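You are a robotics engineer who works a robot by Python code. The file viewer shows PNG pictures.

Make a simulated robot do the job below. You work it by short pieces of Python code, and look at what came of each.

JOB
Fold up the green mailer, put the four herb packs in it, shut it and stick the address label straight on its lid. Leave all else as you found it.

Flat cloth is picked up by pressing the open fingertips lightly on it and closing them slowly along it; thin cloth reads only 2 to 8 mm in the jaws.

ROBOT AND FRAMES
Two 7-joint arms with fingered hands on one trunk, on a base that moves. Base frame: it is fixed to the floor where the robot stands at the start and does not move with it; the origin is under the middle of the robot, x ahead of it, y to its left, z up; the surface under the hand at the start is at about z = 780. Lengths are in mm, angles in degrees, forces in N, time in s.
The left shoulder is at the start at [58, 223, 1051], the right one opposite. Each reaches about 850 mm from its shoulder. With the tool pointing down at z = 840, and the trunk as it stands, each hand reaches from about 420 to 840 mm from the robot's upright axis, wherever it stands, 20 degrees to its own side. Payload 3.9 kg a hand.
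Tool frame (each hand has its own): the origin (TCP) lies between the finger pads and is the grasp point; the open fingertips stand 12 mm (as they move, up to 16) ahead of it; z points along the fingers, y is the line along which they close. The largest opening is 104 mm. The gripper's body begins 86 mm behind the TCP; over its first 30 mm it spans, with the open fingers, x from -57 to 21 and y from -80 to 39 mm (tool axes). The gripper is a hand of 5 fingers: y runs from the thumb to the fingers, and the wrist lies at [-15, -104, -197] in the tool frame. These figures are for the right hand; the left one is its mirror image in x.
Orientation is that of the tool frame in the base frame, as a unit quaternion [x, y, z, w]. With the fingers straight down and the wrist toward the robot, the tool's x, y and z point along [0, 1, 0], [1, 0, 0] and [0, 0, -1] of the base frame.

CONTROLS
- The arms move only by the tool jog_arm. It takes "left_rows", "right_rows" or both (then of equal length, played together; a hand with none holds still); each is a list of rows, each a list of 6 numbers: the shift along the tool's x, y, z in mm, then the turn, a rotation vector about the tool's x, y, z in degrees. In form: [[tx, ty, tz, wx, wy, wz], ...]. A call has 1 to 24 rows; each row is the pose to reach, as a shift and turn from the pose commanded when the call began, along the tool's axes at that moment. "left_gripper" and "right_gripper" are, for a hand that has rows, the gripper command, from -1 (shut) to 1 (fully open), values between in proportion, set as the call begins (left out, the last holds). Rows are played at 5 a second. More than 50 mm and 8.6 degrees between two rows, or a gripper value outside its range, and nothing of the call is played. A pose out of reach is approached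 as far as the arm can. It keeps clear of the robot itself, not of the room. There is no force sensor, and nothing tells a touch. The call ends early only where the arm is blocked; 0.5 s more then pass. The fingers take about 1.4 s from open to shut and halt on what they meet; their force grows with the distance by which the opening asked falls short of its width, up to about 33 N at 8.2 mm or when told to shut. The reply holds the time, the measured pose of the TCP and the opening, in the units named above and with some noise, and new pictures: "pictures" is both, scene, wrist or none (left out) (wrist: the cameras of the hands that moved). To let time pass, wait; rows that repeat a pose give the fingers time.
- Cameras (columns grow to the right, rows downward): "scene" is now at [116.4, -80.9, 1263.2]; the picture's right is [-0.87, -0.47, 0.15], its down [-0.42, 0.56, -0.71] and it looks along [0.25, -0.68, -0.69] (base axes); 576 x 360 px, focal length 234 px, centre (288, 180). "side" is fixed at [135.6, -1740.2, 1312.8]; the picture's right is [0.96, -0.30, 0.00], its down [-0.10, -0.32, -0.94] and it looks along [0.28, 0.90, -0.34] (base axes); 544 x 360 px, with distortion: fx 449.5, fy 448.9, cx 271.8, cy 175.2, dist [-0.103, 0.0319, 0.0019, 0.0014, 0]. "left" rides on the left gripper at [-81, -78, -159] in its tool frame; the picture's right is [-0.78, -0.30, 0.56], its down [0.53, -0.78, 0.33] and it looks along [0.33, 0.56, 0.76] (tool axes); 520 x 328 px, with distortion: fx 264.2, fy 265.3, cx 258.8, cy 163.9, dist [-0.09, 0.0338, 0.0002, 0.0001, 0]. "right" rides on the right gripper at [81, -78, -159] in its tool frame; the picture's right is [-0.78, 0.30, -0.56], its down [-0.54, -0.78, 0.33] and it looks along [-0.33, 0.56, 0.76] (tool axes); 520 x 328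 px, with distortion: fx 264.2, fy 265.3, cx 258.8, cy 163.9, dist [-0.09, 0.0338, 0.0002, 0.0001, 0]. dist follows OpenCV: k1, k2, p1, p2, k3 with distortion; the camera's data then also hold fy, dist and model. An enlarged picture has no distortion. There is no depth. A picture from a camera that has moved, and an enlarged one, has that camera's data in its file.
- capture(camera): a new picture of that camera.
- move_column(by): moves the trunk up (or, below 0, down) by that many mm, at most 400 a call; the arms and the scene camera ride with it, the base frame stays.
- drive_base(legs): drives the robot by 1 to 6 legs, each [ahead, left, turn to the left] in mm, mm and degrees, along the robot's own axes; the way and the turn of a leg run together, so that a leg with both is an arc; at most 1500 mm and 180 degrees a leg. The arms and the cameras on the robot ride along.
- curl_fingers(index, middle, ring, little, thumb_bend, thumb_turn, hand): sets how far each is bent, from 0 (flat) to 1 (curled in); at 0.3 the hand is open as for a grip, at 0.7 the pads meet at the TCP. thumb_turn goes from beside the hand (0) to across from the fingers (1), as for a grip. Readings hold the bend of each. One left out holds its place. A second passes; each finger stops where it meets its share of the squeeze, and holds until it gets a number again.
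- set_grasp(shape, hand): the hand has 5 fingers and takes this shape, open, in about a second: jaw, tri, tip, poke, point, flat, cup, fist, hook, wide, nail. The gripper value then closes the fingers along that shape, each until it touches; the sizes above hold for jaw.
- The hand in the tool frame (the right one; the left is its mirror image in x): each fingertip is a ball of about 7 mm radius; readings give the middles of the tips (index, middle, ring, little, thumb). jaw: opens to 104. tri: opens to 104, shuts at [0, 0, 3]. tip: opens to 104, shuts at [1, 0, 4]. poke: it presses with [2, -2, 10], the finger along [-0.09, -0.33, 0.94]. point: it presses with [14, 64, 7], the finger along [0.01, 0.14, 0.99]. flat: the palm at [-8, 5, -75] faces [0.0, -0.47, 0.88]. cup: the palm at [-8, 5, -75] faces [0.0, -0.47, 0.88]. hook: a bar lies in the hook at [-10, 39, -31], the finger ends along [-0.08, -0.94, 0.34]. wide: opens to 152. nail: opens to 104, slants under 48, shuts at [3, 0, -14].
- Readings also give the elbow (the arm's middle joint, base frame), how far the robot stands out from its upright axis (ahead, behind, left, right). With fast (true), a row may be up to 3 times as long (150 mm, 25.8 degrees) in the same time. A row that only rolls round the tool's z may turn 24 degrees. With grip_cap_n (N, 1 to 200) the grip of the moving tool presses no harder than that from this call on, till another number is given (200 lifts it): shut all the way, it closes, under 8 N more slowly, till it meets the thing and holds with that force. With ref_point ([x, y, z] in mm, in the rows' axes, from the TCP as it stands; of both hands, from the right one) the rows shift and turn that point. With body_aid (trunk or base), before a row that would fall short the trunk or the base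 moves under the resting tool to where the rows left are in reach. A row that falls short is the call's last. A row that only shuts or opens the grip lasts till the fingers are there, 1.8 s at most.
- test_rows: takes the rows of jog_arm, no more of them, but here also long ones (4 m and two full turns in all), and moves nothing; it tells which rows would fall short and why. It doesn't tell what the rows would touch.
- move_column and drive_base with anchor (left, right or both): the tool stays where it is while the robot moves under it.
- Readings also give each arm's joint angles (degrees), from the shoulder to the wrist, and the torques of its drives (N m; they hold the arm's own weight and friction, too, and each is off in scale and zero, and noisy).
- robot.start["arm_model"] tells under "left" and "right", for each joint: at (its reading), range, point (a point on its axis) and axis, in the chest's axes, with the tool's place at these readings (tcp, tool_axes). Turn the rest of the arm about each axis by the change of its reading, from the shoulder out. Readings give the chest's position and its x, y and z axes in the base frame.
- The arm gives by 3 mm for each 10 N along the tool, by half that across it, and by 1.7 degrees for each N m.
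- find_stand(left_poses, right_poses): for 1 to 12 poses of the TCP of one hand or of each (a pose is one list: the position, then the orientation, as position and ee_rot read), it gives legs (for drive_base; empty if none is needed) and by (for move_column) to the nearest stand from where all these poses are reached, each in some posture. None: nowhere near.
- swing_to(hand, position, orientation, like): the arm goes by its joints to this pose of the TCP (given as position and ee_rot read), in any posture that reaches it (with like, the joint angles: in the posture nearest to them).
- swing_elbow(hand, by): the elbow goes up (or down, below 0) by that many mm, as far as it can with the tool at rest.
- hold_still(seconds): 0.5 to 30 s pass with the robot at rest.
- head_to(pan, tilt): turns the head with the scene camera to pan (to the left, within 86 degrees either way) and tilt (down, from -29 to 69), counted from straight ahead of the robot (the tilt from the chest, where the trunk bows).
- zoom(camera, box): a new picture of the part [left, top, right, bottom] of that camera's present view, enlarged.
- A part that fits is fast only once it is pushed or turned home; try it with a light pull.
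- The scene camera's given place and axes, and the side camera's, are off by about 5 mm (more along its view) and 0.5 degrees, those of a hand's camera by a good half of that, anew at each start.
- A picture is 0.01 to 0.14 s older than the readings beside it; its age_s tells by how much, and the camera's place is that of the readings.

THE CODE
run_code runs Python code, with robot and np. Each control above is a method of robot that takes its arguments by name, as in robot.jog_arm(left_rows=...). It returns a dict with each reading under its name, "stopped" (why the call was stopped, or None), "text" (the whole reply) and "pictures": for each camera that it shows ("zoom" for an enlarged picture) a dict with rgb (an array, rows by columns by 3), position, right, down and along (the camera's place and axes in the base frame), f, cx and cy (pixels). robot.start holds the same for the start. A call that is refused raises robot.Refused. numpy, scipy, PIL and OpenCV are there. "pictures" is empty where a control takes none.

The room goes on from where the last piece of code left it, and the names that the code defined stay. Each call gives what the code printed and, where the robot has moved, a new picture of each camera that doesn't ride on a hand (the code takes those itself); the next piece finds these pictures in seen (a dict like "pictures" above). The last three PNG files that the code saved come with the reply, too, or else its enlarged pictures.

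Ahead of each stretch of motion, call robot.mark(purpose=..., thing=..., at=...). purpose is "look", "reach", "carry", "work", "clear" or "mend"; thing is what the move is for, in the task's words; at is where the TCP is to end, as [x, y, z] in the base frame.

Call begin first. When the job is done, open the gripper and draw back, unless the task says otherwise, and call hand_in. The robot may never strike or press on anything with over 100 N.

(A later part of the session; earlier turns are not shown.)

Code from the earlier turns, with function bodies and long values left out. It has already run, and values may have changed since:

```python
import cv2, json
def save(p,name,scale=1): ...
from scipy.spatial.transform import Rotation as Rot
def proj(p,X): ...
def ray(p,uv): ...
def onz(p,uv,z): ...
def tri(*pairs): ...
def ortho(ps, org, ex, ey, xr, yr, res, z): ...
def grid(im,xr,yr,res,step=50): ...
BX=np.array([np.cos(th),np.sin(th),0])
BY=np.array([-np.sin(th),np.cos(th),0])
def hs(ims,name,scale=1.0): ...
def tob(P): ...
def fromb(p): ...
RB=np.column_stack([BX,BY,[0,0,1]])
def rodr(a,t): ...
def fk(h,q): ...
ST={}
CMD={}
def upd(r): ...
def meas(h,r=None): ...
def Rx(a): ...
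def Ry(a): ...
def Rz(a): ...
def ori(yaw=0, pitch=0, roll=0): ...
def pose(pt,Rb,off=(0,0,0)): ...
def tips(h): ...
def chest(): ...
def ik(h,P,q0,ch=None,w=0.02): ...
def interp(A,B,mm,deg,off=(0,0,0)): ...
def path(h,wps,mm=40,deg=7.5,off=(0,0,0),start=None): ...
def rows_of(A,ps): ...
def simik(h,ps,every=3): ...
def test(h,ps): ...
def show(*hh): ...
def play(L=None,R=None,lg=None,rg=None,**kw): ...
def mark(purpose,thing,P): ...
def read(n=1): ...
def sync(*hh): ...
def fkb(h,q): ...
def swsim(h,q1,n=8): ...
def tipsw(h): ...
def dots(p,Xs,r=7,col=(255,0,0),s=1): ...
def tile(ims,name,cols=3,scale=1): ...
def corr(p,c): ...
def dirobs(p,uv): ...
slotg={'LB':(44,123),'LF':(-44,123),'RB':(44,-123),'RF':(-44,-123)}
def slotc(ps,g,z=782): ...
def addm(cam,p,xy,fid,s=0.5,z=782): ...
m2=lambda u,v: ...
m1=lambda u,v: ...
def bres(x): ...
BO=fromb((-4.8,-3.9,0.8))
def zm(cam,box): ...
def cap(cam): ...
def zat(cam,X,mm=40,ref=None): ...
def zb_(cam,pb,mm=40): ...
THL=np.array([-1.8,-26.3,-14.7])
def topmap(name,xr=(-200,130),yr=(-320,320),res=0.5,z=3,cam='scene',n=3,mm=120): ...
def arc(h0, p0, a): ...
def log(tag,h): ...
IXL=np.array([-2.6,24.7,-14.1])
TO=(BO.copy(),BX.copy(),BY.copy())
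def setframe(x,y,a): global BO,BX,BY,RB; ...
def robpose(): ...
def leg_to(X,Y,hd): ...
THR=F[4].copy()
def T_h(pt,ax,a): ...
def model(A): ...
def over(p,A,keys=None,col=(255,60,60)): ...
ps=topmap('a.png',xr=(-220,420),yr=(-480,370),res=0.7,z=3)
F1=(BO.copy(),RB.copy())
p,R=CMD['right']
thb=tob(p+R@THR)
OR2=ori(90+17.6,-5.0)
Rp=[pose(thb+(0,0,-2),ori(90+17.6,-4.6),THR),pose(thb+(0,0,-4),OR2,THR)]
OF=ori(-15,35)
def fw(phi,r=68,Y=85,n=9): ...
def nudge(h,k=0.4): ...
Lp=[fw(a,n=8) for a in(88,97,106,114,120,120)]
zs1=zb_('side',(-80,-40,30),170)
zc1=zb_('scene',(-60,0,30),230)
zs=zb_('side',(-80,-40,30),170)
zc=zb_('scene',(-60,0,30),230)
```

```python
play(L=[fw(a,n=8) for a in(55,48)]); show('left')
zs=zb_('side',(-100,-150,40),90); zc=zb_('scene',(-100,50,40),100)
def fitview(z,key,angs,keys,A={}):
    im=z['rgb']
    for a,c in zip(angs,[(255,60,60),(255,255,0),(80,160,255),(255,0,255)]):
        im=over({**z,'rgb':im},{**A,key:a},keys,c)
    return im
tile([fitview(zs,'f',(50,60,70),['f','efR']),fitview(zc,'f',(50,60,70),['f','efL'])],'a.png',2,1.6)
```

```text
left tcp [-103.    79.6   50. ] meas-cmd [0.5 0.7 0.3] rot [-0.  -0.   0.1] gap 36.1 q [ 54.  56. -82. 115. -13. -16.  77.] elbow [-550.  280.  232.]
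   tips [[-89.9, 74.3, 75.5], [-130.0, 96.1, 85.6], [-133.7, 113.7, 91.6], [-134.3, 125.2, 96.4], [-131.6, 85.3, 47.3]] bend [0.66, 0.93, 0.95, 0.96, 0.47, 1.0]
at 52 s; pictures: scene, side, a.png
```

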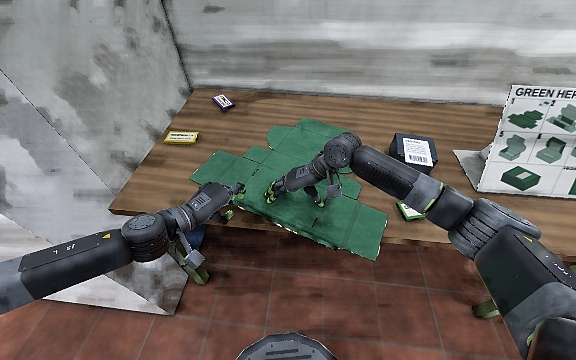

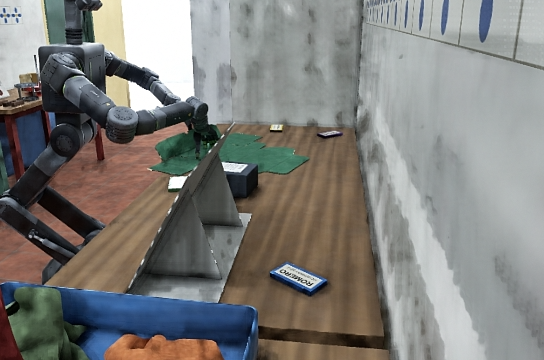

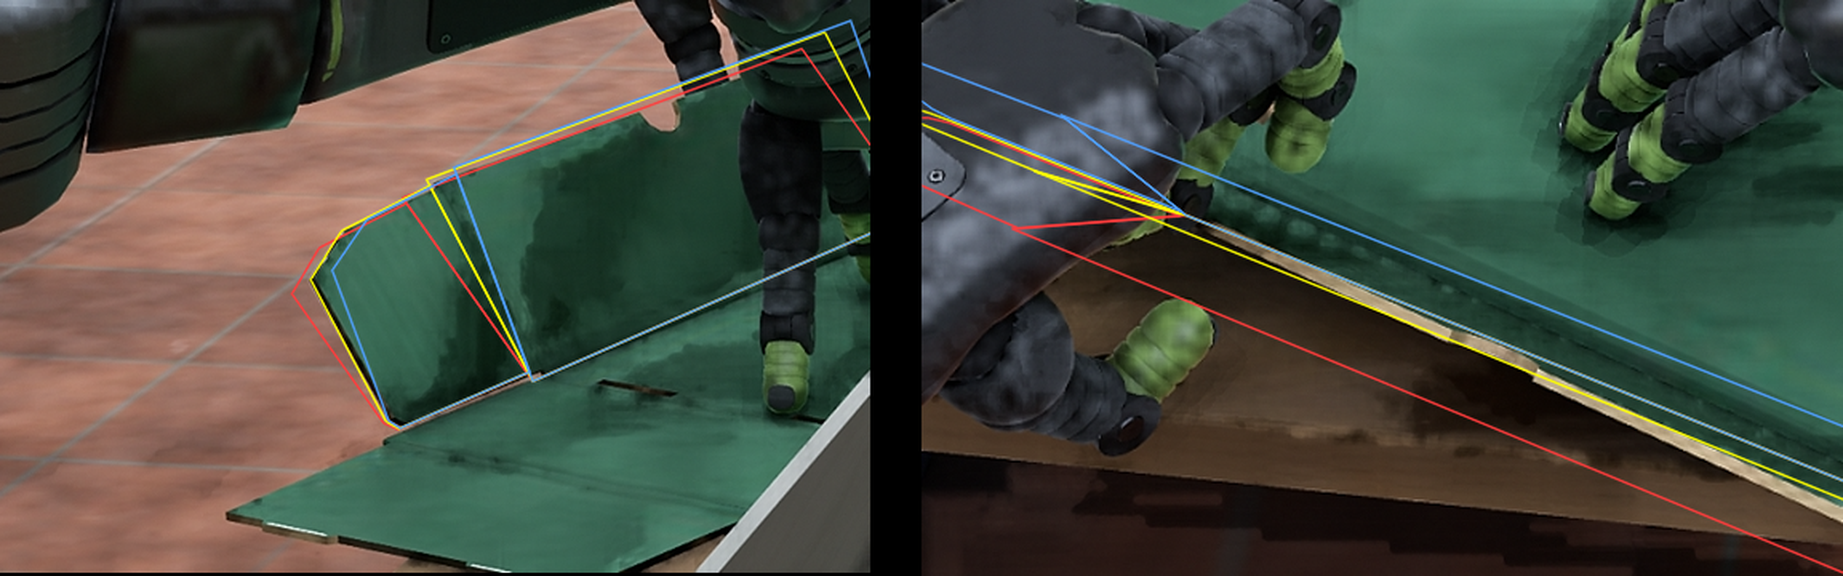

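```python
SL={'LB':(43.3,121.9),'LF':(-43.3,121.9),'RB':(43.3,-121.9),'RF':(-43.3,-121.9)}
def slots(cam='scene',guess=(0,0,0),verbose=True):
    ref=cap(cam); out={}
    for k,g in SL.items():
        gg=Rz(guess[2])[:2,:2]@np.array(g)+guess[:2]
        z=zat(cam,fromb((*gg,2)),60,ref)
        xr=(gg[0]-32,gg[0]+32);yr=(gg[1]-20,gg[1]+20)
        im=ortho([z],BO,BX,BY,xr,yr,0.2,BO[2]+2.3).astype(float)
        m=((im[...,1]-im[...,0])<8)&(im.sum(2)>0)
        n,lab,st,ce=cv2.connectedComponentsWithStats(m.astype(np.uint8))
        for j in range(1,n):
            pts=np.argwhere(lab==j)
            if len(pts)<800: continue
            w=np.sqrt(np.linalg.eigvalsh(np.cov(pts.T))*12)*0.2
            if 30<w[1]<36.5 and w[0]<6.5: out[k]=np.array([xr[1]-0.2*ce[j][1],yr[1]-0.2*ce[j][0]])
    if verbose: print({k:v.round(1).tolist() for k,v in out.items()})
    if len(out)>=2:
        a=np.array([SL[k] for k in out]);b=np.array(list(out.values())); ac=a-a.mean(0);bc=b-b.mean(0)
        t=np.degrees(np.arctan2((ac[:,0]*bc[:,1]-ac[:,1]*bc[:,0]).sum(),(ac*bc).sum())); c=b.mean(0)-Rz(t)[:2,:2]@a.mean(0)
        print('pose',c.round(1),round(t,2)); return (c[0],c[1],t)
g=slots()
def turn_about(P,piv,a):
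    R=Rz(a); return (piv+R@(P[0]-piv),R@P[1])
piv=tipsw('right')[4]
p,R=CMD['right']; thb=tob(p+R@THR)
Rp=[pose(thb+(0,0,2.5),ori(107.6,-3),THR),pose(thb+(0,0,3),ori(107.6,0),THR)]
OH=ori(-15,28)
L0=pose((-100,76,55),OH,IXL); L1=pose((-109,76,54),OH,IXL)
Lp=path('left',[L0,L1],mm=12,off=IXL)+[turn_about(L1,piv,a) for a in(2,5,8,11,14,16.5)]
test('left',Lp)
mark('mend','green mailer, turned back square',Lp[-1])
play(L=Lp,R=Rp); show()
F2=(BO.copy(),RB.copy())
def useframe(F):
    global BO,BX,BY,RB
    BO=F[0].copy();RB=F[1].copy();BX=RB[:,0].copy();BY=RB[:,1].copy()
useframe(F1)
ps=topmap('a.png',xr=(-200,300),yr=(-380,370),res=0.7,z=3)
```

```text
{'LB': [54.8, 120.1], 'RF': [-42.0, -119.4]}
pose [6.4 0.4] -2.45
left every row is in reach
left fingertips at the last pose, as now bent (base frame): [[321.0, 152.0, 834.0], [297.0, 188.0, 850.0], [302.0, 205.0, 857.0], [307.0, 215.0, 862.0], [286.0, 183.0, 812.0]]
left tcp [-172.9   34.    29.2] meas-cmd [ 0.4  0.7 -0.8] rot [ 0.2 -0.  -0. ] gap 36.6 q [ 48.  54. -88. 133. -19. -54.  80.] elbow [-554.  267.  206.]
   tips [[-157.4, 32.1, 52.6], [-198.9, 42.2, 68.3], [-206.5, 58.0, 75.2], [-209.7, 68.9, 80.5], [-202.0, 31.4, 30.1]] bend [0.67, 0.93, 0.95, 0.96, 0.46, 1.0]
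right tcp [  0.  -57.7   8.6] meas-cmd [ 1.9 -1.6  2.1] rot [-0.2 -0.4  0.1] gap 133.7 q [ 57.  32. -61.  87.  80. -64. -38.] elbow [ -56. -437.  194.]
   tips [[-35.7, 21.5, 22.1], [-18.6, 37.9, 19.5], [2.1, 36.5, 23.3], [26.2, 23.9, 37.6], [19.7, -116.8, 8.0]] bend [0.1, 0.07, 0.08, 0.1, 0.27, 1.0]
at 54 s; pictures: scene, side, a.png
```

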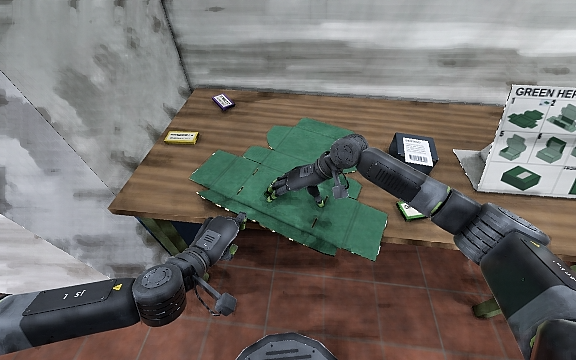

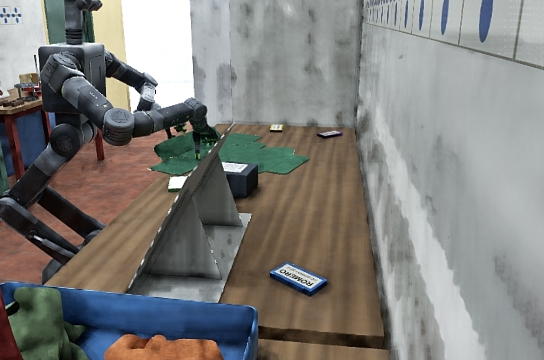

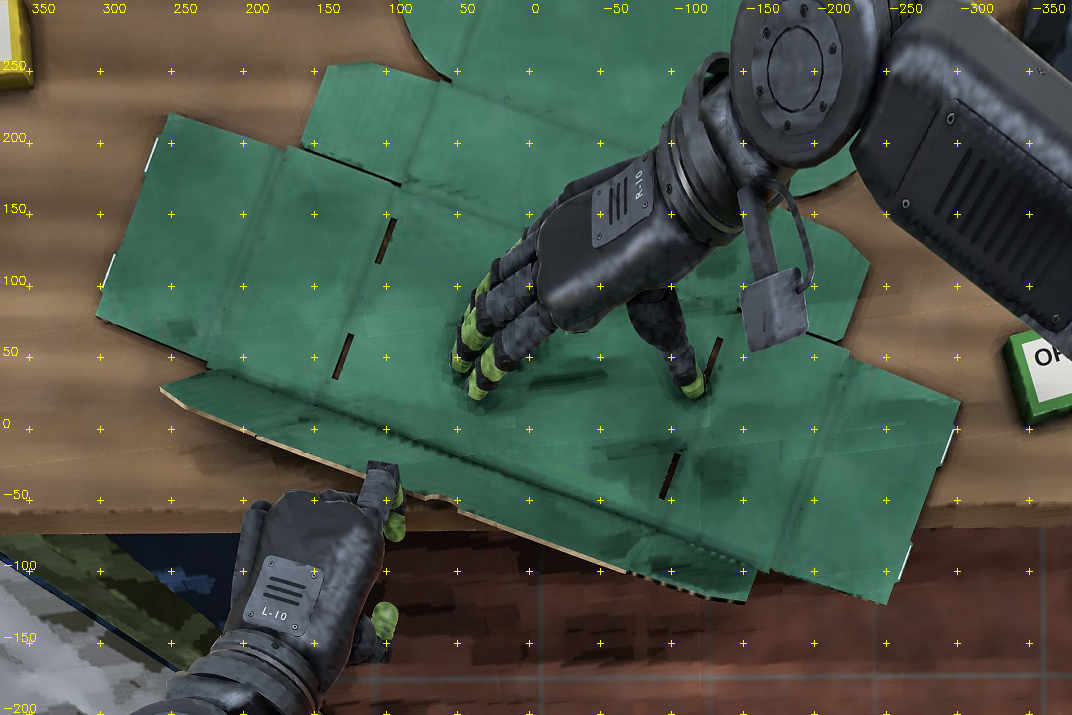

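```python
useframe(F2); g=slots(guess=(6,0,-2.4)); setframe(*g); F2=(BO.copy(),RB.copy())
zs=zb_('side',(-100,-150,40),90); tile([fitview(zs,'f',(40,50,60),['f','efR'])],'b.png',1,1.5)
ang=np.degrees(np.arctan2(F1[1][1,0],F1[1][0,0])-np.arctan2(RB[1,0],RB[0,0])); print('to turn',ang)
piv=tipsw('right')[4]
OH=ori(24,-7)
L1=pose((89,234,6.8),OH,IXL)
Lp=path('left',[pose((-150,60,105),ori(5,15),IXL),pose((-30,170,105),ori(18,3),IXL),pose((92,234,45),OH,IXL)],mm=40,off=IXL)+[pose((94,234,22),OH,IXL),pose((94,234,11),OH,IXL),pose((93,234,7),OH,IXL),L1]
L2=pose((85,234,6.8),OH,IXL)
Lq=[L2]+[turn_about(L2,piv,a) for a in np.linspace(0,ang,9)[1:]]
simik('left',Lp+Lq,3);test('left',Lp+Lq)
```

```text
{'LB': [54.7, 120.4], 'LF': [-31.5, 124.3], 'RB': [44.6, -123.3], 'RF': [-42.0, -119.2]}
pose [6.5 0.5] -2.45
to turn 20.046844405166176
0 [ 58.  55. -87. 135.   2. -57.  73.] 0.0 elbow [-557.  260.  237.] wrist [-346.   45.  203.]
3 [ 73.  50. -85. 121.  34. -59.  61.] 0.0 elbow [-510.  268.  279.] wrist [-262.   94.  262.]
6 [ 79.  40. -84.  98.  48. -61.  52.] 0.0 elbow [-449.  255.  292.] wrist [-167.  144.  281.]
9 [ 80.  20. -82.  57.  61. -57.  33.] 0.0 elbow [-353.  195.  283.] wrist [-51. 191. 253.]
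12 [ 78.   3. -79.  22.  67. -50.  14.] 0.0 elbow [-294.  121.  270.] wrist [-10. 207. 209.]
15 [ 77.   8. -80.  30.  65. -51.  19.] 0.0 elbow [-308.  139.  265.] wrist [-19. 207. 204.]
18 [ 76.  20. -83.  54.  56. -56.  41.] 0.0 elbow [-359.  192.  259.] wrist [-61. 199. 204.]
21 [ 74.  29. -84.  70.  49. -63.  57.] 0.0 elbow [-398.  220.  257.] wrist [-102.  186.  204.]
23 [ 73.  33. -84.  79.  46. -67.  66.] 0.0 elbow [-421.  232.  255.] wrist [-128.  175.  204.]
left every row is in reach
left fingertips at the last pose, as now bent (base frame): [[560.0, 212.0, 787.0], [535.0, 224.0, 824.0], [534.0, 240.0, 833.0], [534.0, 251.0, 839.0], [509.0, 213.0, 795.0]]
at 54 s; pictures: scene, side, b.png
```

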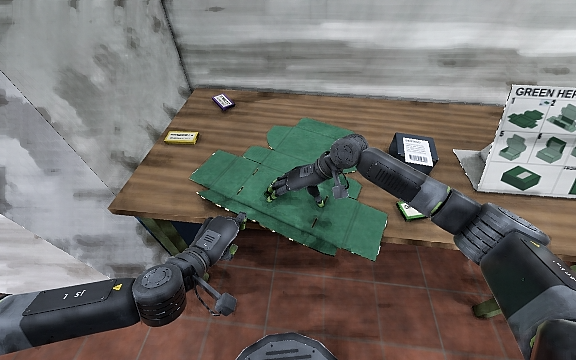

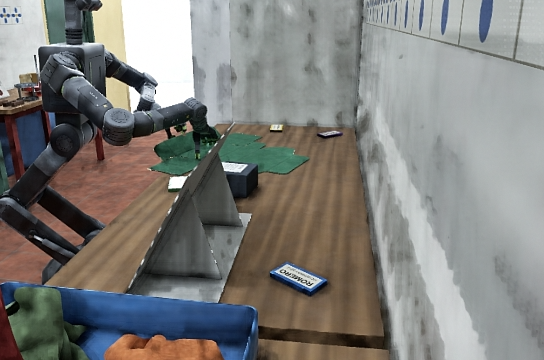

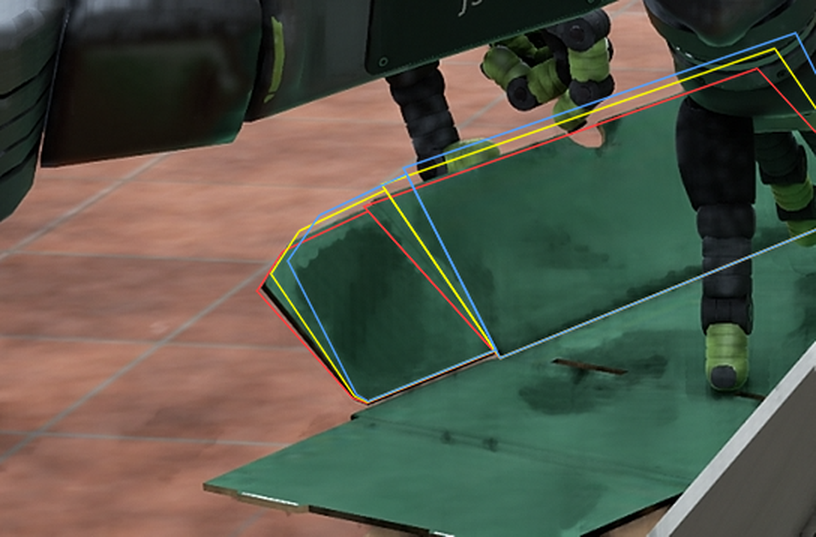

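```python
mark('mend','green mailer, turned back square',Lq[-1])
play(L=Lp[:-2]); show('left')
tile([zat('scene',tipsw('left')[0],50),zat('left',tipsw('left')[0],50)],'b.png',2,1.3)
d=tips('left')[0]; print(d)
```

```text
left tcp [ 70.2 227.   -2.2] meas-cmd [ 1.3  1.3 -2.2] rot [0.2 0.3 0.1] gap 36.5 q [ 78.   4. -80.  22.  69. -50.  14.] elbow [-296.  119.  272.]
   tips [[95.0, 235.6, 8.0], [68.0, 235.5, 44.6], [59.6, 249.3, 54.5], [55.7, 259.6, 60.6], [49.7, 215.6, 15.3]] bend [0.67, 0.93, 0.95, 0.96, 0.46, 1.0]
[ 94.95075638 235.55386798   8.02063844]
at 58 s; pictures: scene, side, b.png
```

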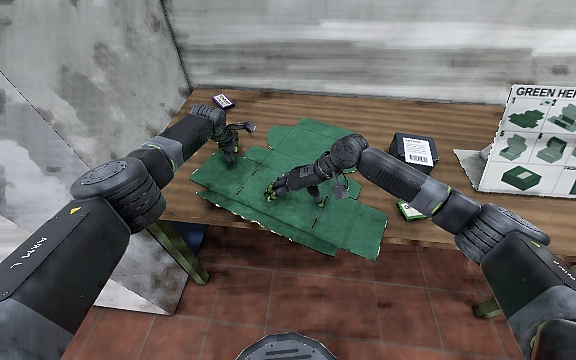

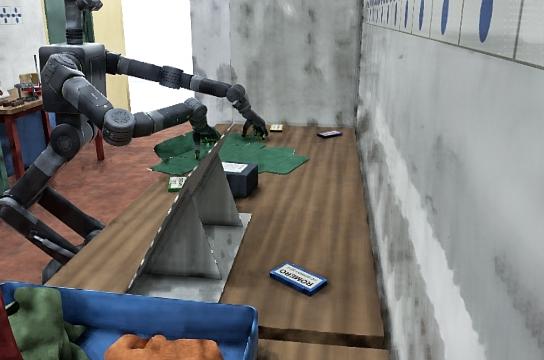

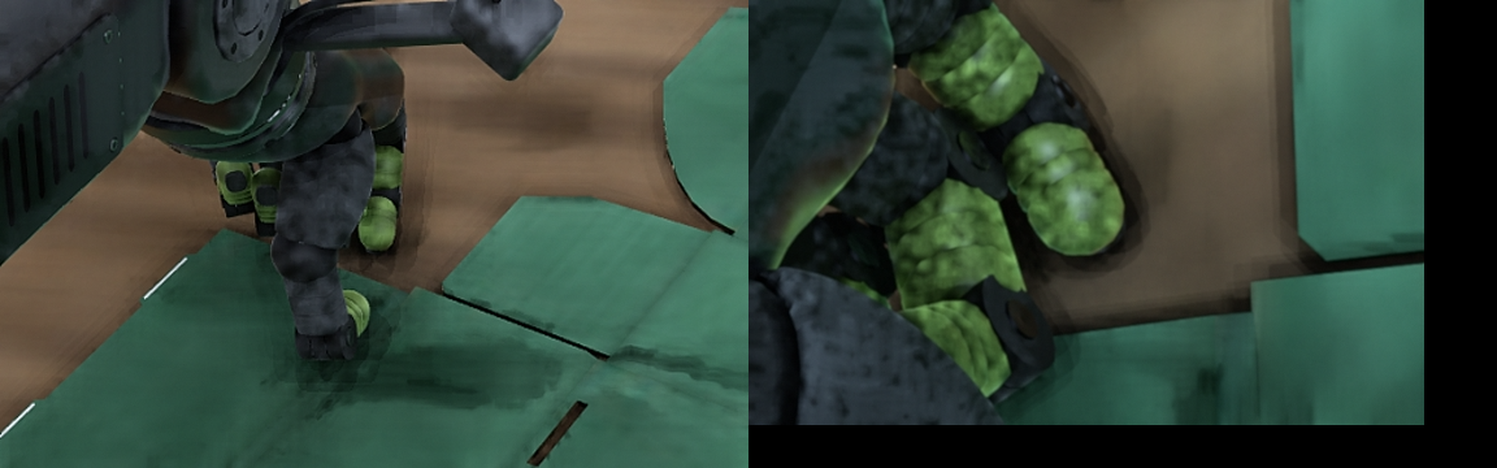

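```python
Lq=[pose((92,233,8.3),OH,IXL),pose((87,233,8.2),OH,IXL)]
for a,z in zip(np.linspace(0,ang,9),np.linspace(8.2,7.2,9)): Lq.append(turn_about(pose((84.5,233,z),OH,IXL),piv,a))
Lq.append(Lq[-1])
play(L=Lq); show()
useframe(F1); g=slots()
```

```text
left tcp [-61.2 217.9  -3. ] meas-cmd [-1.1 -0.2  0.8] rot [-0.  -0.1  0.1] gap 36.7 q [ 76.  34. -89.  80.  48. -65.  69.] elbow [-419.  237.  273.]
   tips [[-39.4, 236.2, 7.8], [-66.5, 225.3, 43.8], [-79.2, 235.4, 53.6], [-86.4, 243.8, 59.5], [-76.7, 200.3, 14.5]] bend [0.67, 0.93, 0.95, 0.96, 0.46, 1.0]
right tcp [ -3.8 -58.5   8.5] meas-cmd [ 2.1 -1.5  2. ] rot [-0.3 -0.3 -0. ] gap 134.1 q [ 57.  33. -61.  87.  80. -64. -37.] elbow [ -41. -441.  197.]
   tips [[-42.7, 19.2, 21.8], [-26.2, 36.4, 19.1], [-5.5, 35.8, 23.0], [19.1, 24.2, 37.3], [17.7, -117.7, 9.5]] bend [0.1, 0.07, 0.08, 0.1, 0.27, 0.99]
{'LB': [49.8, 122.3], 'LF': [-36.4, 122.7], 'RF': [-37.5, -121.2]}
pose [6.2 0.6] -0.21
at 60 s; pictures: scene, side, 495_zoom.png, 496_zoom.png, 497_zoom.png
```

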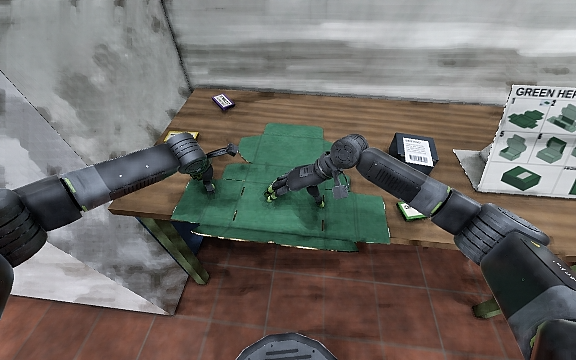

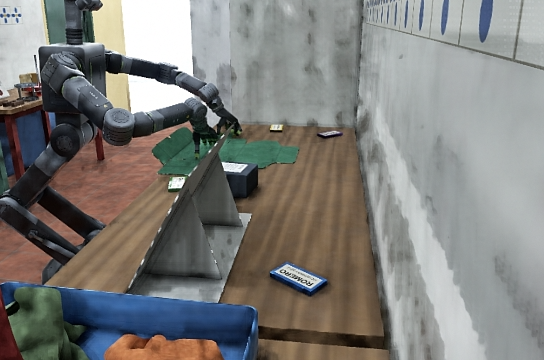

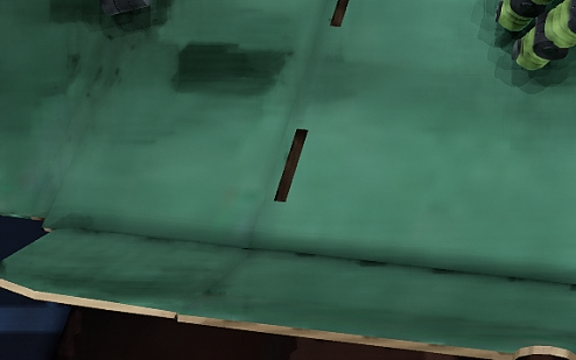

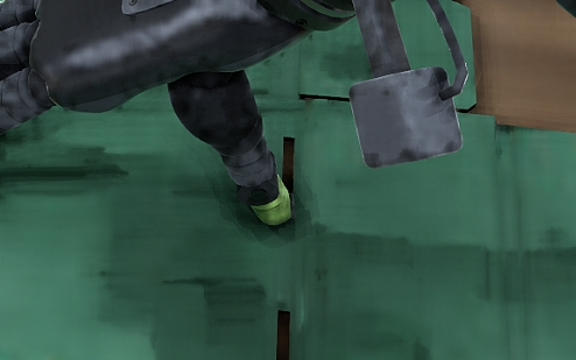

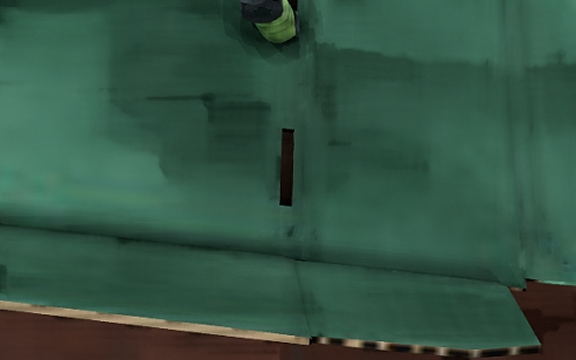

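```python
setframe(*g); F3=(BO.copy(),RB.copy())
mark('reach','base of the green mailer, to hold it',CMD['right'])
upd(robot.curl_fingers(index=0.02,middle=0.02,ring=0.02,little=0.02,hand='right'))
F=np.array(ST['right_fingertips']); print(F.tolist(),ST['right_bend']); show('right')
p,R=CMD['right']; thb=tob(p+R@THR); print(thb)
for k in range(3): print(np.degrees(np.arctan2(F[k,2]-F[4,2],F[k,1]-F[4,1])))
tile([zat('scene',tipsw('right')[0],50),zat('left',tipsw('right')[0],70)],'b.png',2,1.3)
```

```text
[[12.4, 94.9, -21.9], [-11.3, 103.7, -17.1], [-31.9, 96.2, -22.0], [-52.8, 74.5, -33.7], [0.1, -63.0, -0.5]] [0.02, 0.02, 0.02, 0.01, 0.27, 0.99]
right tcp [ 20.3 -53.    8.4] meas-cmd [ 1.6 -2.1  1.9] rot [-0.4 -0.2 -0. ] gap 144.1 q [ 57.  33. -61.  87.  80. -64. -37.] elbow [-145. -400.  197.]
   tips [[7.5, 42.0, 29.6], [31.2, 50.8, 24.8], [51.8, 43.4, 29.8], [72.8, 21.9, 41.7], [20.4, -116.0, 9.4]] bend [0.02, 0.02, 0.02, 0.01, 0.27, 0.99]
[  19.19101788 -110.49310922    6.        ]
-7.718202275243807
-5.686770944966938
-7.6912754020228755
at 61 s; pictures: scene, side, b.png
```

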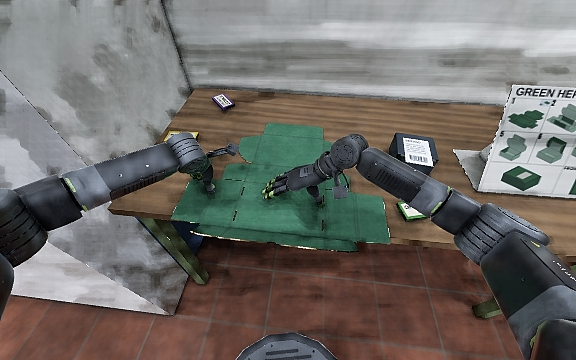

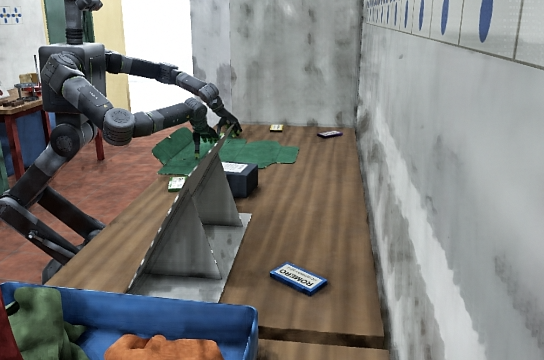

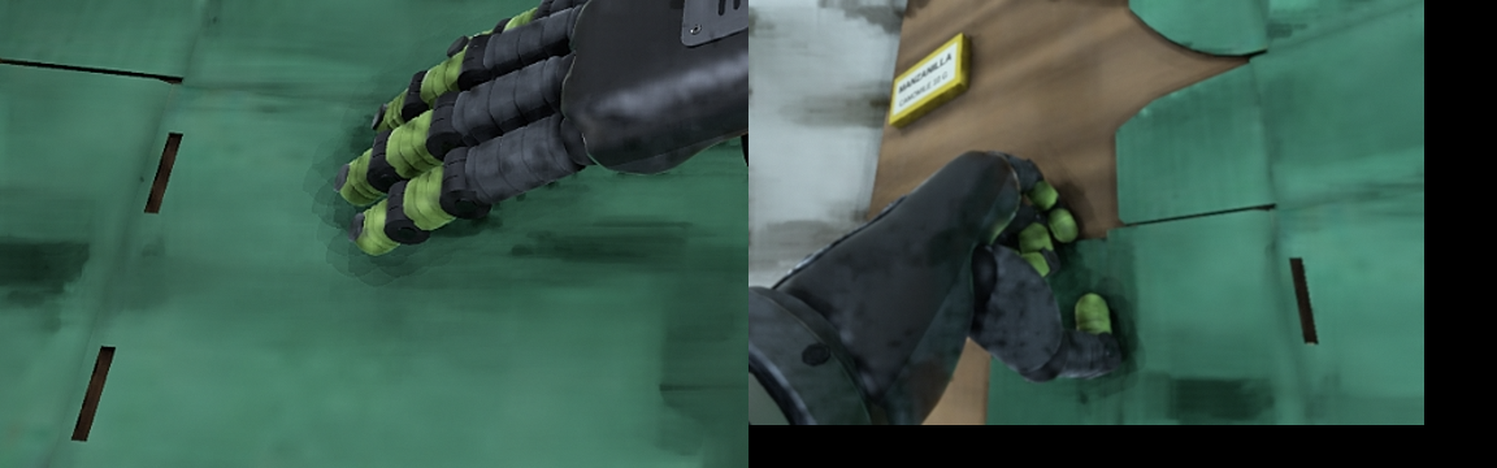

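```python
Rp=[pose((19.2,-110.5,5),ori(86,-3),THR),pose((19.2,-110.5,4),ori(85,-5.5),THR),pose((19.2,-110.5,3),ori(85,-6.8),THR)]
def fw(phi,r=68,Y=85,n=9,pit=35):
    a=np.radians(phi); return pose((-81.5-r*np.cos(a)-n*np.sin(a),Y,1.5+r*np.sin(a)-n*np.cos(a)),ori(-15,pit),THL)
p,R=CMD['left']; Ob=RB.T@R
Lp=path('left',[pose((88,232,35),Ob,IXL),pose((-60,165,105),ori(5,12),IXL),pose((-155,100,85),ori(-12,32),THL),fw(42,108,88,20),fw(42,68,85,17)],mm=36,off=THL)
test('left',Lp)
mark('reach','front wall of the green mailer',Lp[-1])
play(L=Lp,R=Rp); show(); print(ST['right_joint torques'],ST['left_joint torques'])
zs0=zb_('side',(-80,-40,30),170)
mark('work','front wall of the green mailer',fw(170,pit=26))
play(L=[fw(a) for a in(48,62,76,90,104,118,130)]+[fw(141,pit=33),fw(150,pit=31)]); show(); print(ST['left_joint torques'])
zs=zb_('side',(-40,-40,30),170); zc=zb_('scene',(-40,0,30),230)
tile([over(zs,{'f':150},['f','efR','base']),over(zc,{'f':150},['f','efR','efL','base'])],'a.png',2,1.6)
```

```text
left every row is in reach
left fingertips at the last pose, as now bent (base frame): [[319.0, 147.0, 844.0], [294.0, 183.0, 855.0], [298.0, 200.0, 860.0], [302.0, 211.0, 865.0], [287.0, 175.0, 816.0]]
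left tcp [-112.5   79.6   38.7] meas-cmd [1.5 0.6 1.3] rot [0.1 0.1 0.2] gap 36.2 q [  56.   52. -101.  132.  -32.  -58.   94.] elbow [-387.  422.  222.]
   tips [[-101.2, 75.0, 64.8], [-139.4, 96.0, 74.4], [-143.1, 113.5, 80.4], [-143.7, 125.0, 85.3], [-141.1, 85.2, 36.1]] bend [0.67, 0.93, 0.95, 0.96, 0.46, 1.0]
right tcp [ 25.6 -51.1   1.3] meas-cmd [1.4 0.5 4.8] rot [ 0.6 -0.2  0.2] gap 145.4 q [ 59.  30. -64.  85.  74. -66. -29.] elbow [-136. -384.  201.]
   tips [[21.3, 46.3, 12.9], [43.6, 52.1, 7.0], [65.5, 43.9, 13.0], [84.8, 23.2, 29.5], [20.2, -114.3, 8.2]] bend [0.01, 0.03, 0.02, 0.0, 0.26, 0.99]
[12.02, 2.43, 3.8, 1.9, -0.32, 0.05, -0.13] [10.37, 3.43, 5.42, 3.87, -1.06, -0.15, -0.08]
left tcp [ 0.2 77.9 48.2] meas-cmd [-2.2 -1.   4. ] rot [ 0.2 -0.1  0.1] gap 36.1 q [ 68.  43. -97. 114. -11. -48.  88.] elbow [-320.  396.  245.]
   tips [[13.1, 72.8, 73.4], [-24.4, 93.6, 85.9], [-27.7, 111.0, 92.5], [-27.9, 122.4, 97.6], [-28.5, 84.6, 50.6]] bend [0.67, 0.93, 0.95, 0.96, 0.5, 1.0]
right tcp [ 25.3 -51.4   1.8] meas-cmd [1.2 0.1 5.3] rot [ 0.5 -0.3  0.1] gap 144.5 q [ 59.  30. -64.  85.  74. -66. -28.] elbow [-137. -386.  198.]
   tips [[21.2, 46.0, 13.2], [44.9, 51.5, 7.5], [65.5, 43.5, 13.4], [84.7, 22.8, 30.0], [20.9, -113.5, 8.3]] bend [0.01, 0.03, 0.02, 0.0, 0.27, 1.0]
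[13.16, 1.72, 5.57, -0.47, -0.56, -0.51, -0.22]
at 67 s; pictures: scene, side, a.png
```

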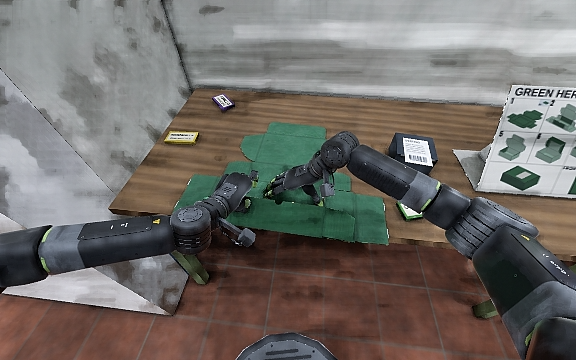

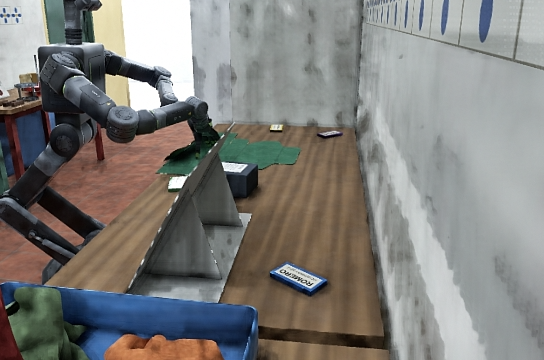

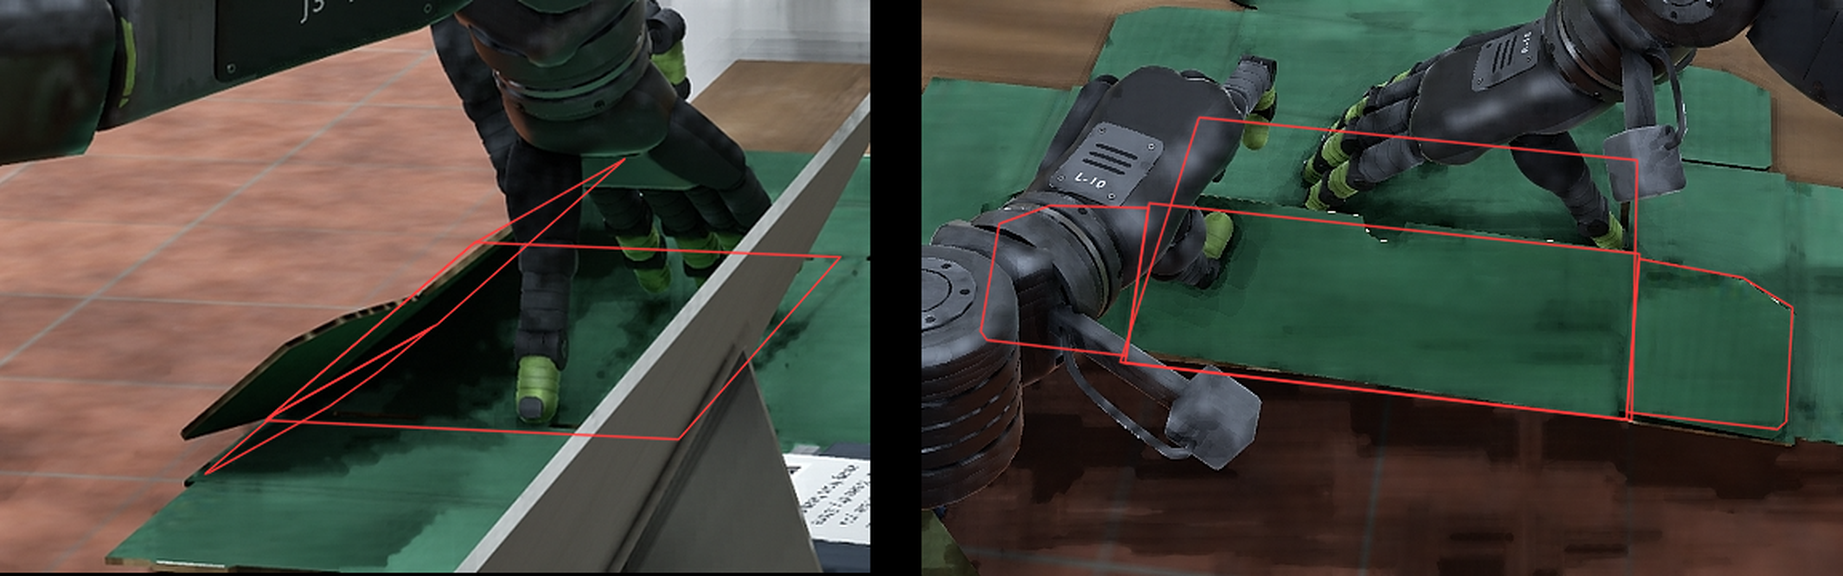

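```python
def wristM(h,q,t):
    c,C=chest(); p,R,pts,ax=fk(h,q); A=(RB.T@C@ax[4:].T).T
    return np.linalg.solve(A,np.array(t[4:])), tob(c+C@p)-tob(c+C@pts[5])
print(wristM('left',[56,52,-101,132,-32,-58,94],[10.37,3.43,5.42,3.87,-1.06,-0.15,-0.08]))
tt=[]
for i in range(2):
    read(1); tt.append(ST['left_joint torques']); print(np.round(tt[-1],2),tob(ST['left_position']).round(1))
print(wristM('left',ST['left_joint angles'],np.mean(tt,0)))
c,C=chest()
for q in([56,52,-101,132,-32,-58,94],ST['left_joint angles']):
    p,R,pts,ax=fk('left',q); tip=p+R@THL
    J=np.array([RB.T@C@np.cross(ax[i],tip-pts[i]) for i in range(7)])/1000; print(J.round(3).T)
tile([zb_('side',(-60,-170,20),60),zb_('right',(-60,-60,20),120),zb_('left',(-60,-120,20),120),zb_('scene',(-70,160,20),70)],'a.png',2,1.4)
```

```text
(array([-0.22799865, -1.18916154,  0.05177063]), array([ 187.48496196,  -68.44865841, -100.8548701 ]))
[11.96  2.63  4.46 -0.33 -0.14 -0.38 -0.26] [ 1.4 77.4 50.7]
[11.1   2.31  3.92 -0.2   0.09 -0.25 -0.3 ] [ 0.9 77.5 51. ]
(array([0.42082336, 0.126521  , 0.18268484]), array([ 181.3341344 ,  -63.37740144, -114.50715168]))
[[ 0.311  0.012  0.302 -0.228 -0.085 -0.074 -0.008]
 [ 0.067  0.474  0.037 -0.299  0.008 -0.179 -0.047]
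 [ 0.338 -0.086  0.334  0.258 -0.135 -0.005  0.017]]
[[ 0.3    0.028  0.265 -0.265 -0.088 -0.061 -0.006]
 [ 0.065  0.557 -0.004 -0.352 -0.014 -0.183 -0.048]
 [ 0.451 -0.07   0.412  0.165 -0.109  0.011  0.015]]
at 68 s; pictures: scene, side, a.png
```

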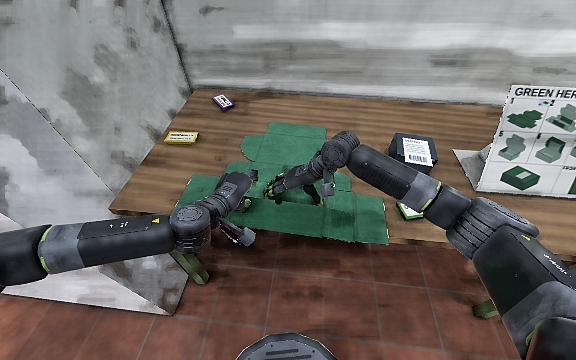

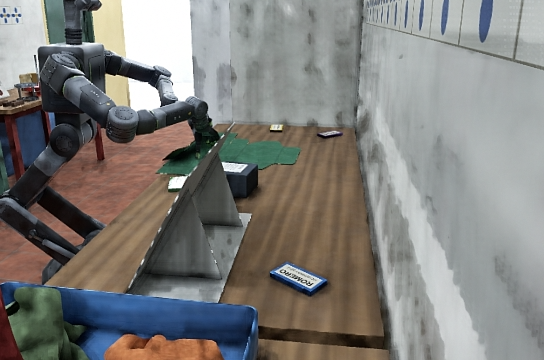

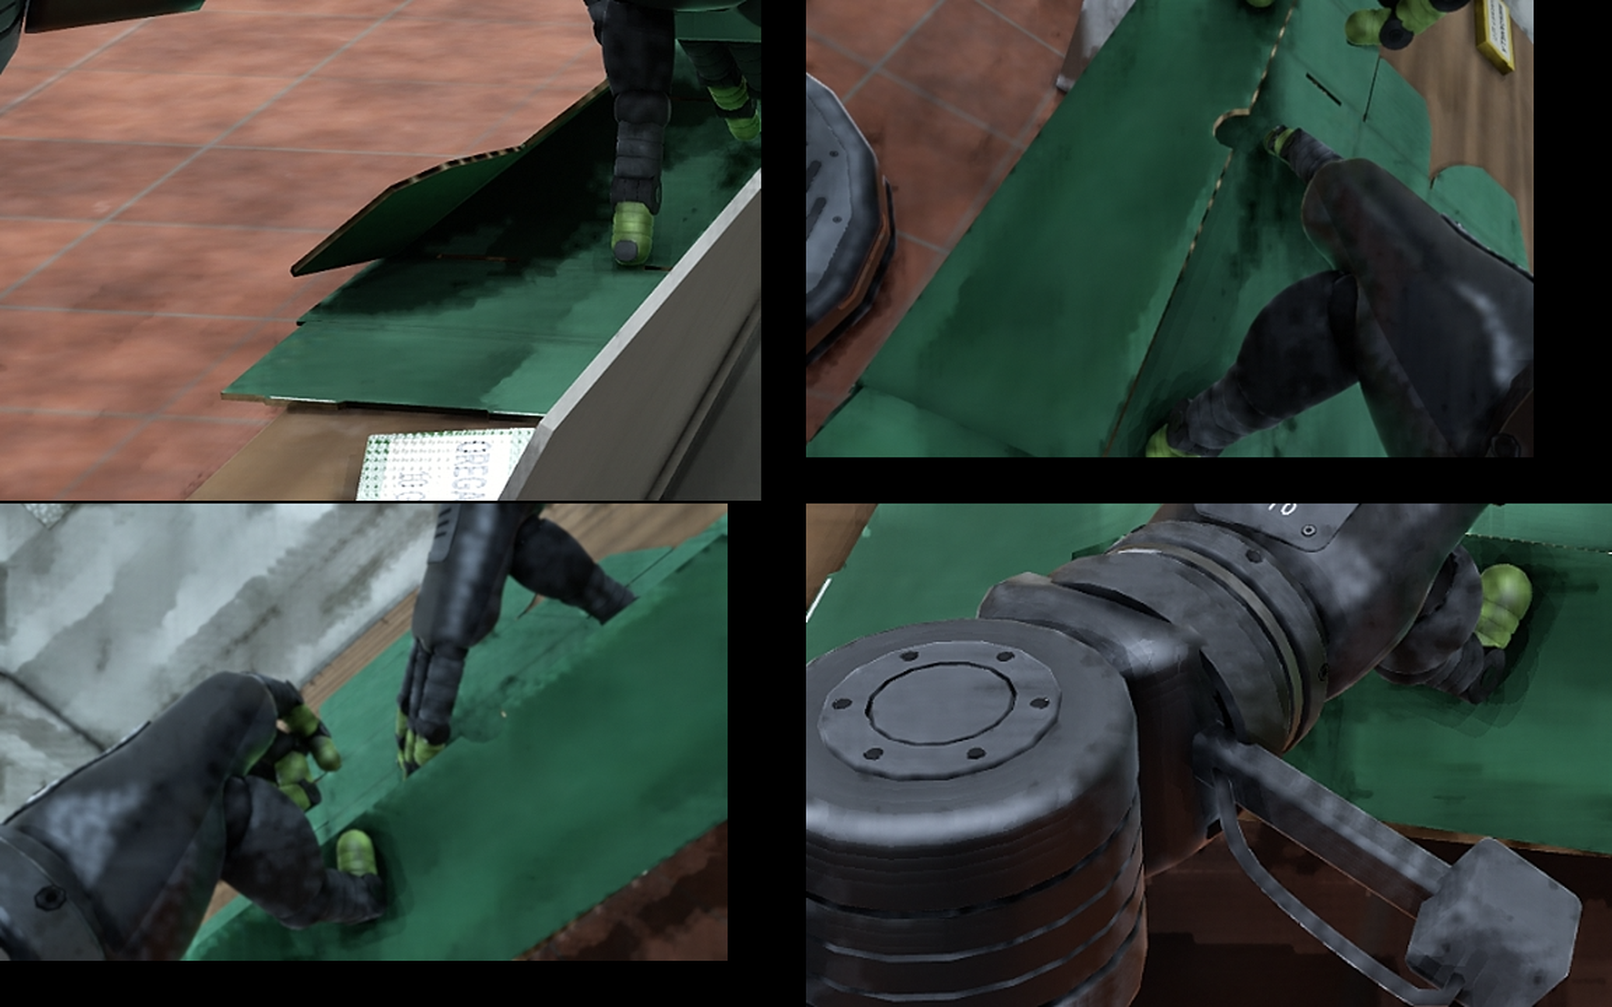

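```python
play(L=[fw(141,pit=33)]+[fw(a) for a in(128,114,100,86,72,60,52)]); show('left'); print(ST['left_joint torques'])
g=slots()
zs=zb_('side',(-100,-150,40),90); zc=zb_('scene',(-80,-60,40),150)
tile([fitview(zs,'f',(60,70,80),['f','efR']),fitview(zc,'f',(60,70,80),['f','efR'])],'a.png',2,1.6)
```

```text
left tcp [-102.    79.3   52.7] meas-cmd [-1.   0.3  0.1] rot [0.3 0.1 0.1] gap 36.7 q [  59.   52. -100.  132.  -28.  -58.   92.] elbow [-381.  424.  230.]
   tips [[-90.7, 74.6, 78.8], [-128.9, 95.6, 88.5], [-132.6, 113.1, 94.5], [-133.2, 124.6, 99.4], [-131.5, 84.3, 49.4]] bend [0.67, 0.93, 0.95, 0.96, 0.44, 1.0]
[10.79, 2.74, 5.87, 3.45, -0.99, -0.04, -0.13]
{'LB': [52.7, 121.7], 'RF': [-42.5, -118.9]}
pose [5.1 1.4] -2.03
at 70 s; pictures: scene, side, a.png
```

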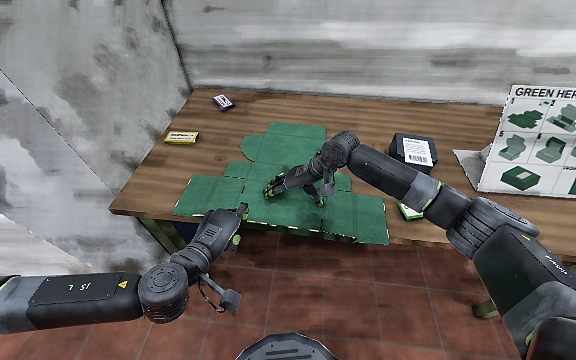

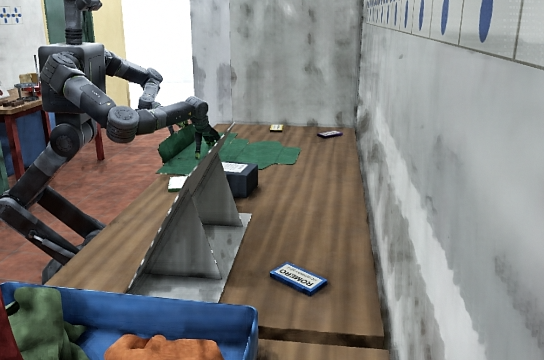

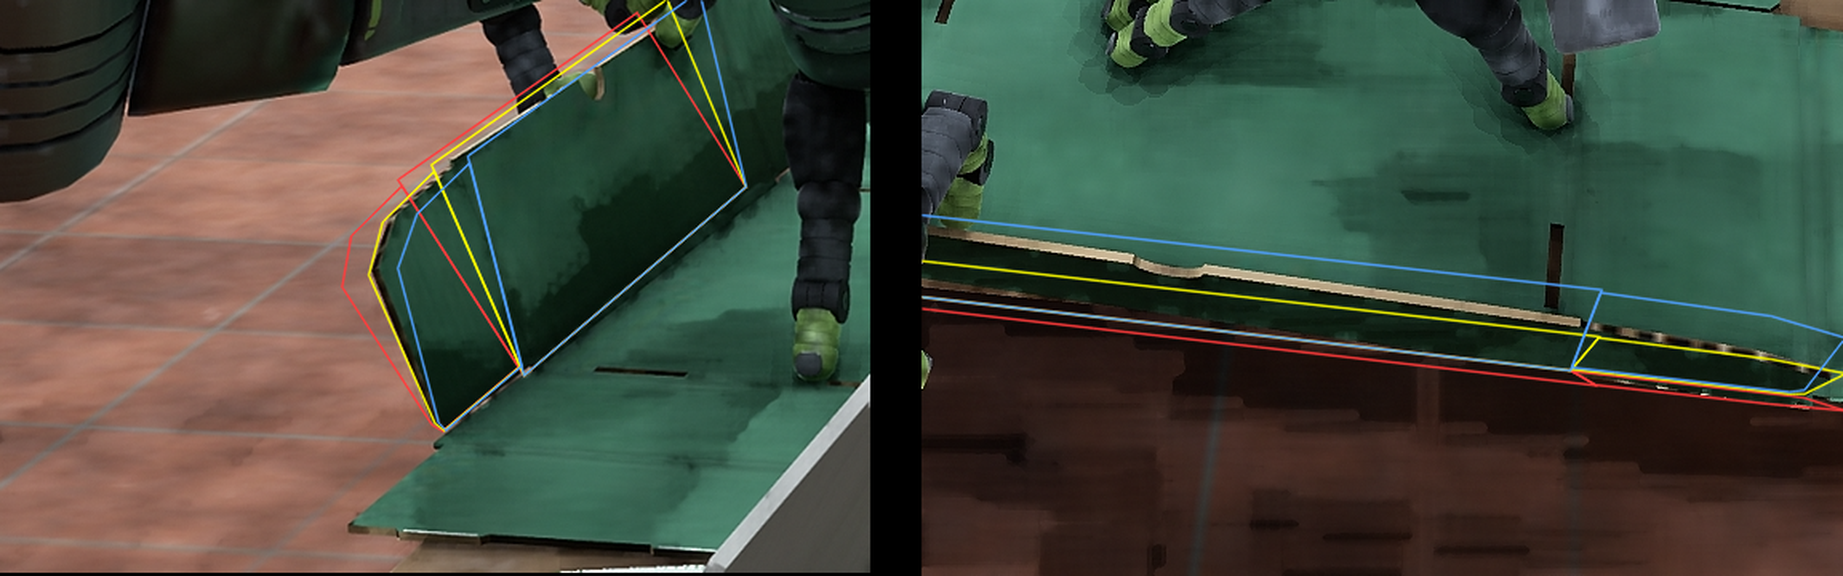

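```python
setframe(*g); F4=(BO.copy(),RB.copy())
def fromT(x,y,z=0): return TO[0]+x*TO[1]+y*TO[2]+np.array([0,0,z])
def edgeX(Y):
    a=tob(fromT(-211.5+0.0061*400,-400)); b=tob(fromT(-211.5-0.0061*400,400)); return a[0]+(b[0]-a[0])*(Y-a[1])/(b[1]-a[1])
print('edge',[round(edgeX(y),1) for y in(-250,-60,0,250)],'dispenser corner',tob(fromT(35,-338)).round(),'oregano',tob(fromT(-110,-395)).round())
IXR=np.array([12.4,96,-23.])
# index along +Y: yaw=heading, slope down, roll=pronation
def oidx(head,slope,roll=0,hand='right'):
    d=Rz(head)@np.array([np.cos(np.radians(slope)),0,-np.sin(np.radians(slope))])
    return rodr(d,np.radians(-roll if hand=='right' else roll))@ori(head,28-slope)
p,R=CMD['right']; Ob=RB.T@R
Rp=path('right',[pose((19,-112,30),Ob,THR),pose((110,-130,150),oidx(84,30,0),IXR),pose((125,-225,120),oidx(82,18,15),IXR)],mm=36,off=IXR)
simik('right',Rp,3);test('right',Rp)
print(oidx(90,0,30).round(2))
```

```text
edge [np.float64(-52.8), np.float64(-60.7), np.float64(-63.2), np.float64(-73.6)] dispenser corner [ 195. -332.    0.] oregano [  52. -394.    0.]
0 [ 61.  31. -63.  87.  75. -69. -27.] 0.0 elbow [-125. -392.  209.] wrist [  33. -134.  232.]
3 [ 63.  40. -57.  86.  84. -73. -36.] 0.0 elbow [-132. -440.  234.] wrist [  69. -217.  274.]
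6 [ 66.  46. -52.  80.  92. -78. -46.] 0.0 elbow [-139. -469.  259.] wrist [ 105. -299.  317.]
9 [ 57.  55. -44.  74. 102. -72. -69.] 0.0 elbow [-175. -513.  251.] wrist [ 107. -410.  286.]
10 [ 52.  56. -40.  71. 107. -69. -82.] 0.0 elbow [-189. -523.  243.] wrist [ 104. -450.  262.]
right every row is in reach
right fingertips at the last pose, as now bent (base frame): [[391.0, -223.0, 900.0], [414.0, -226.0, 901.0], [428.0, -244.0, 911.0], [432.0, -272.0, 927.0], [334.0, -365.0, 856.0]]
[[-0.87 -0.23  0.44]
 [ 0.    0.88  0.47]
 [-0.5   0.41 -0.76]]
at 70 s; pictures: scene, side
```

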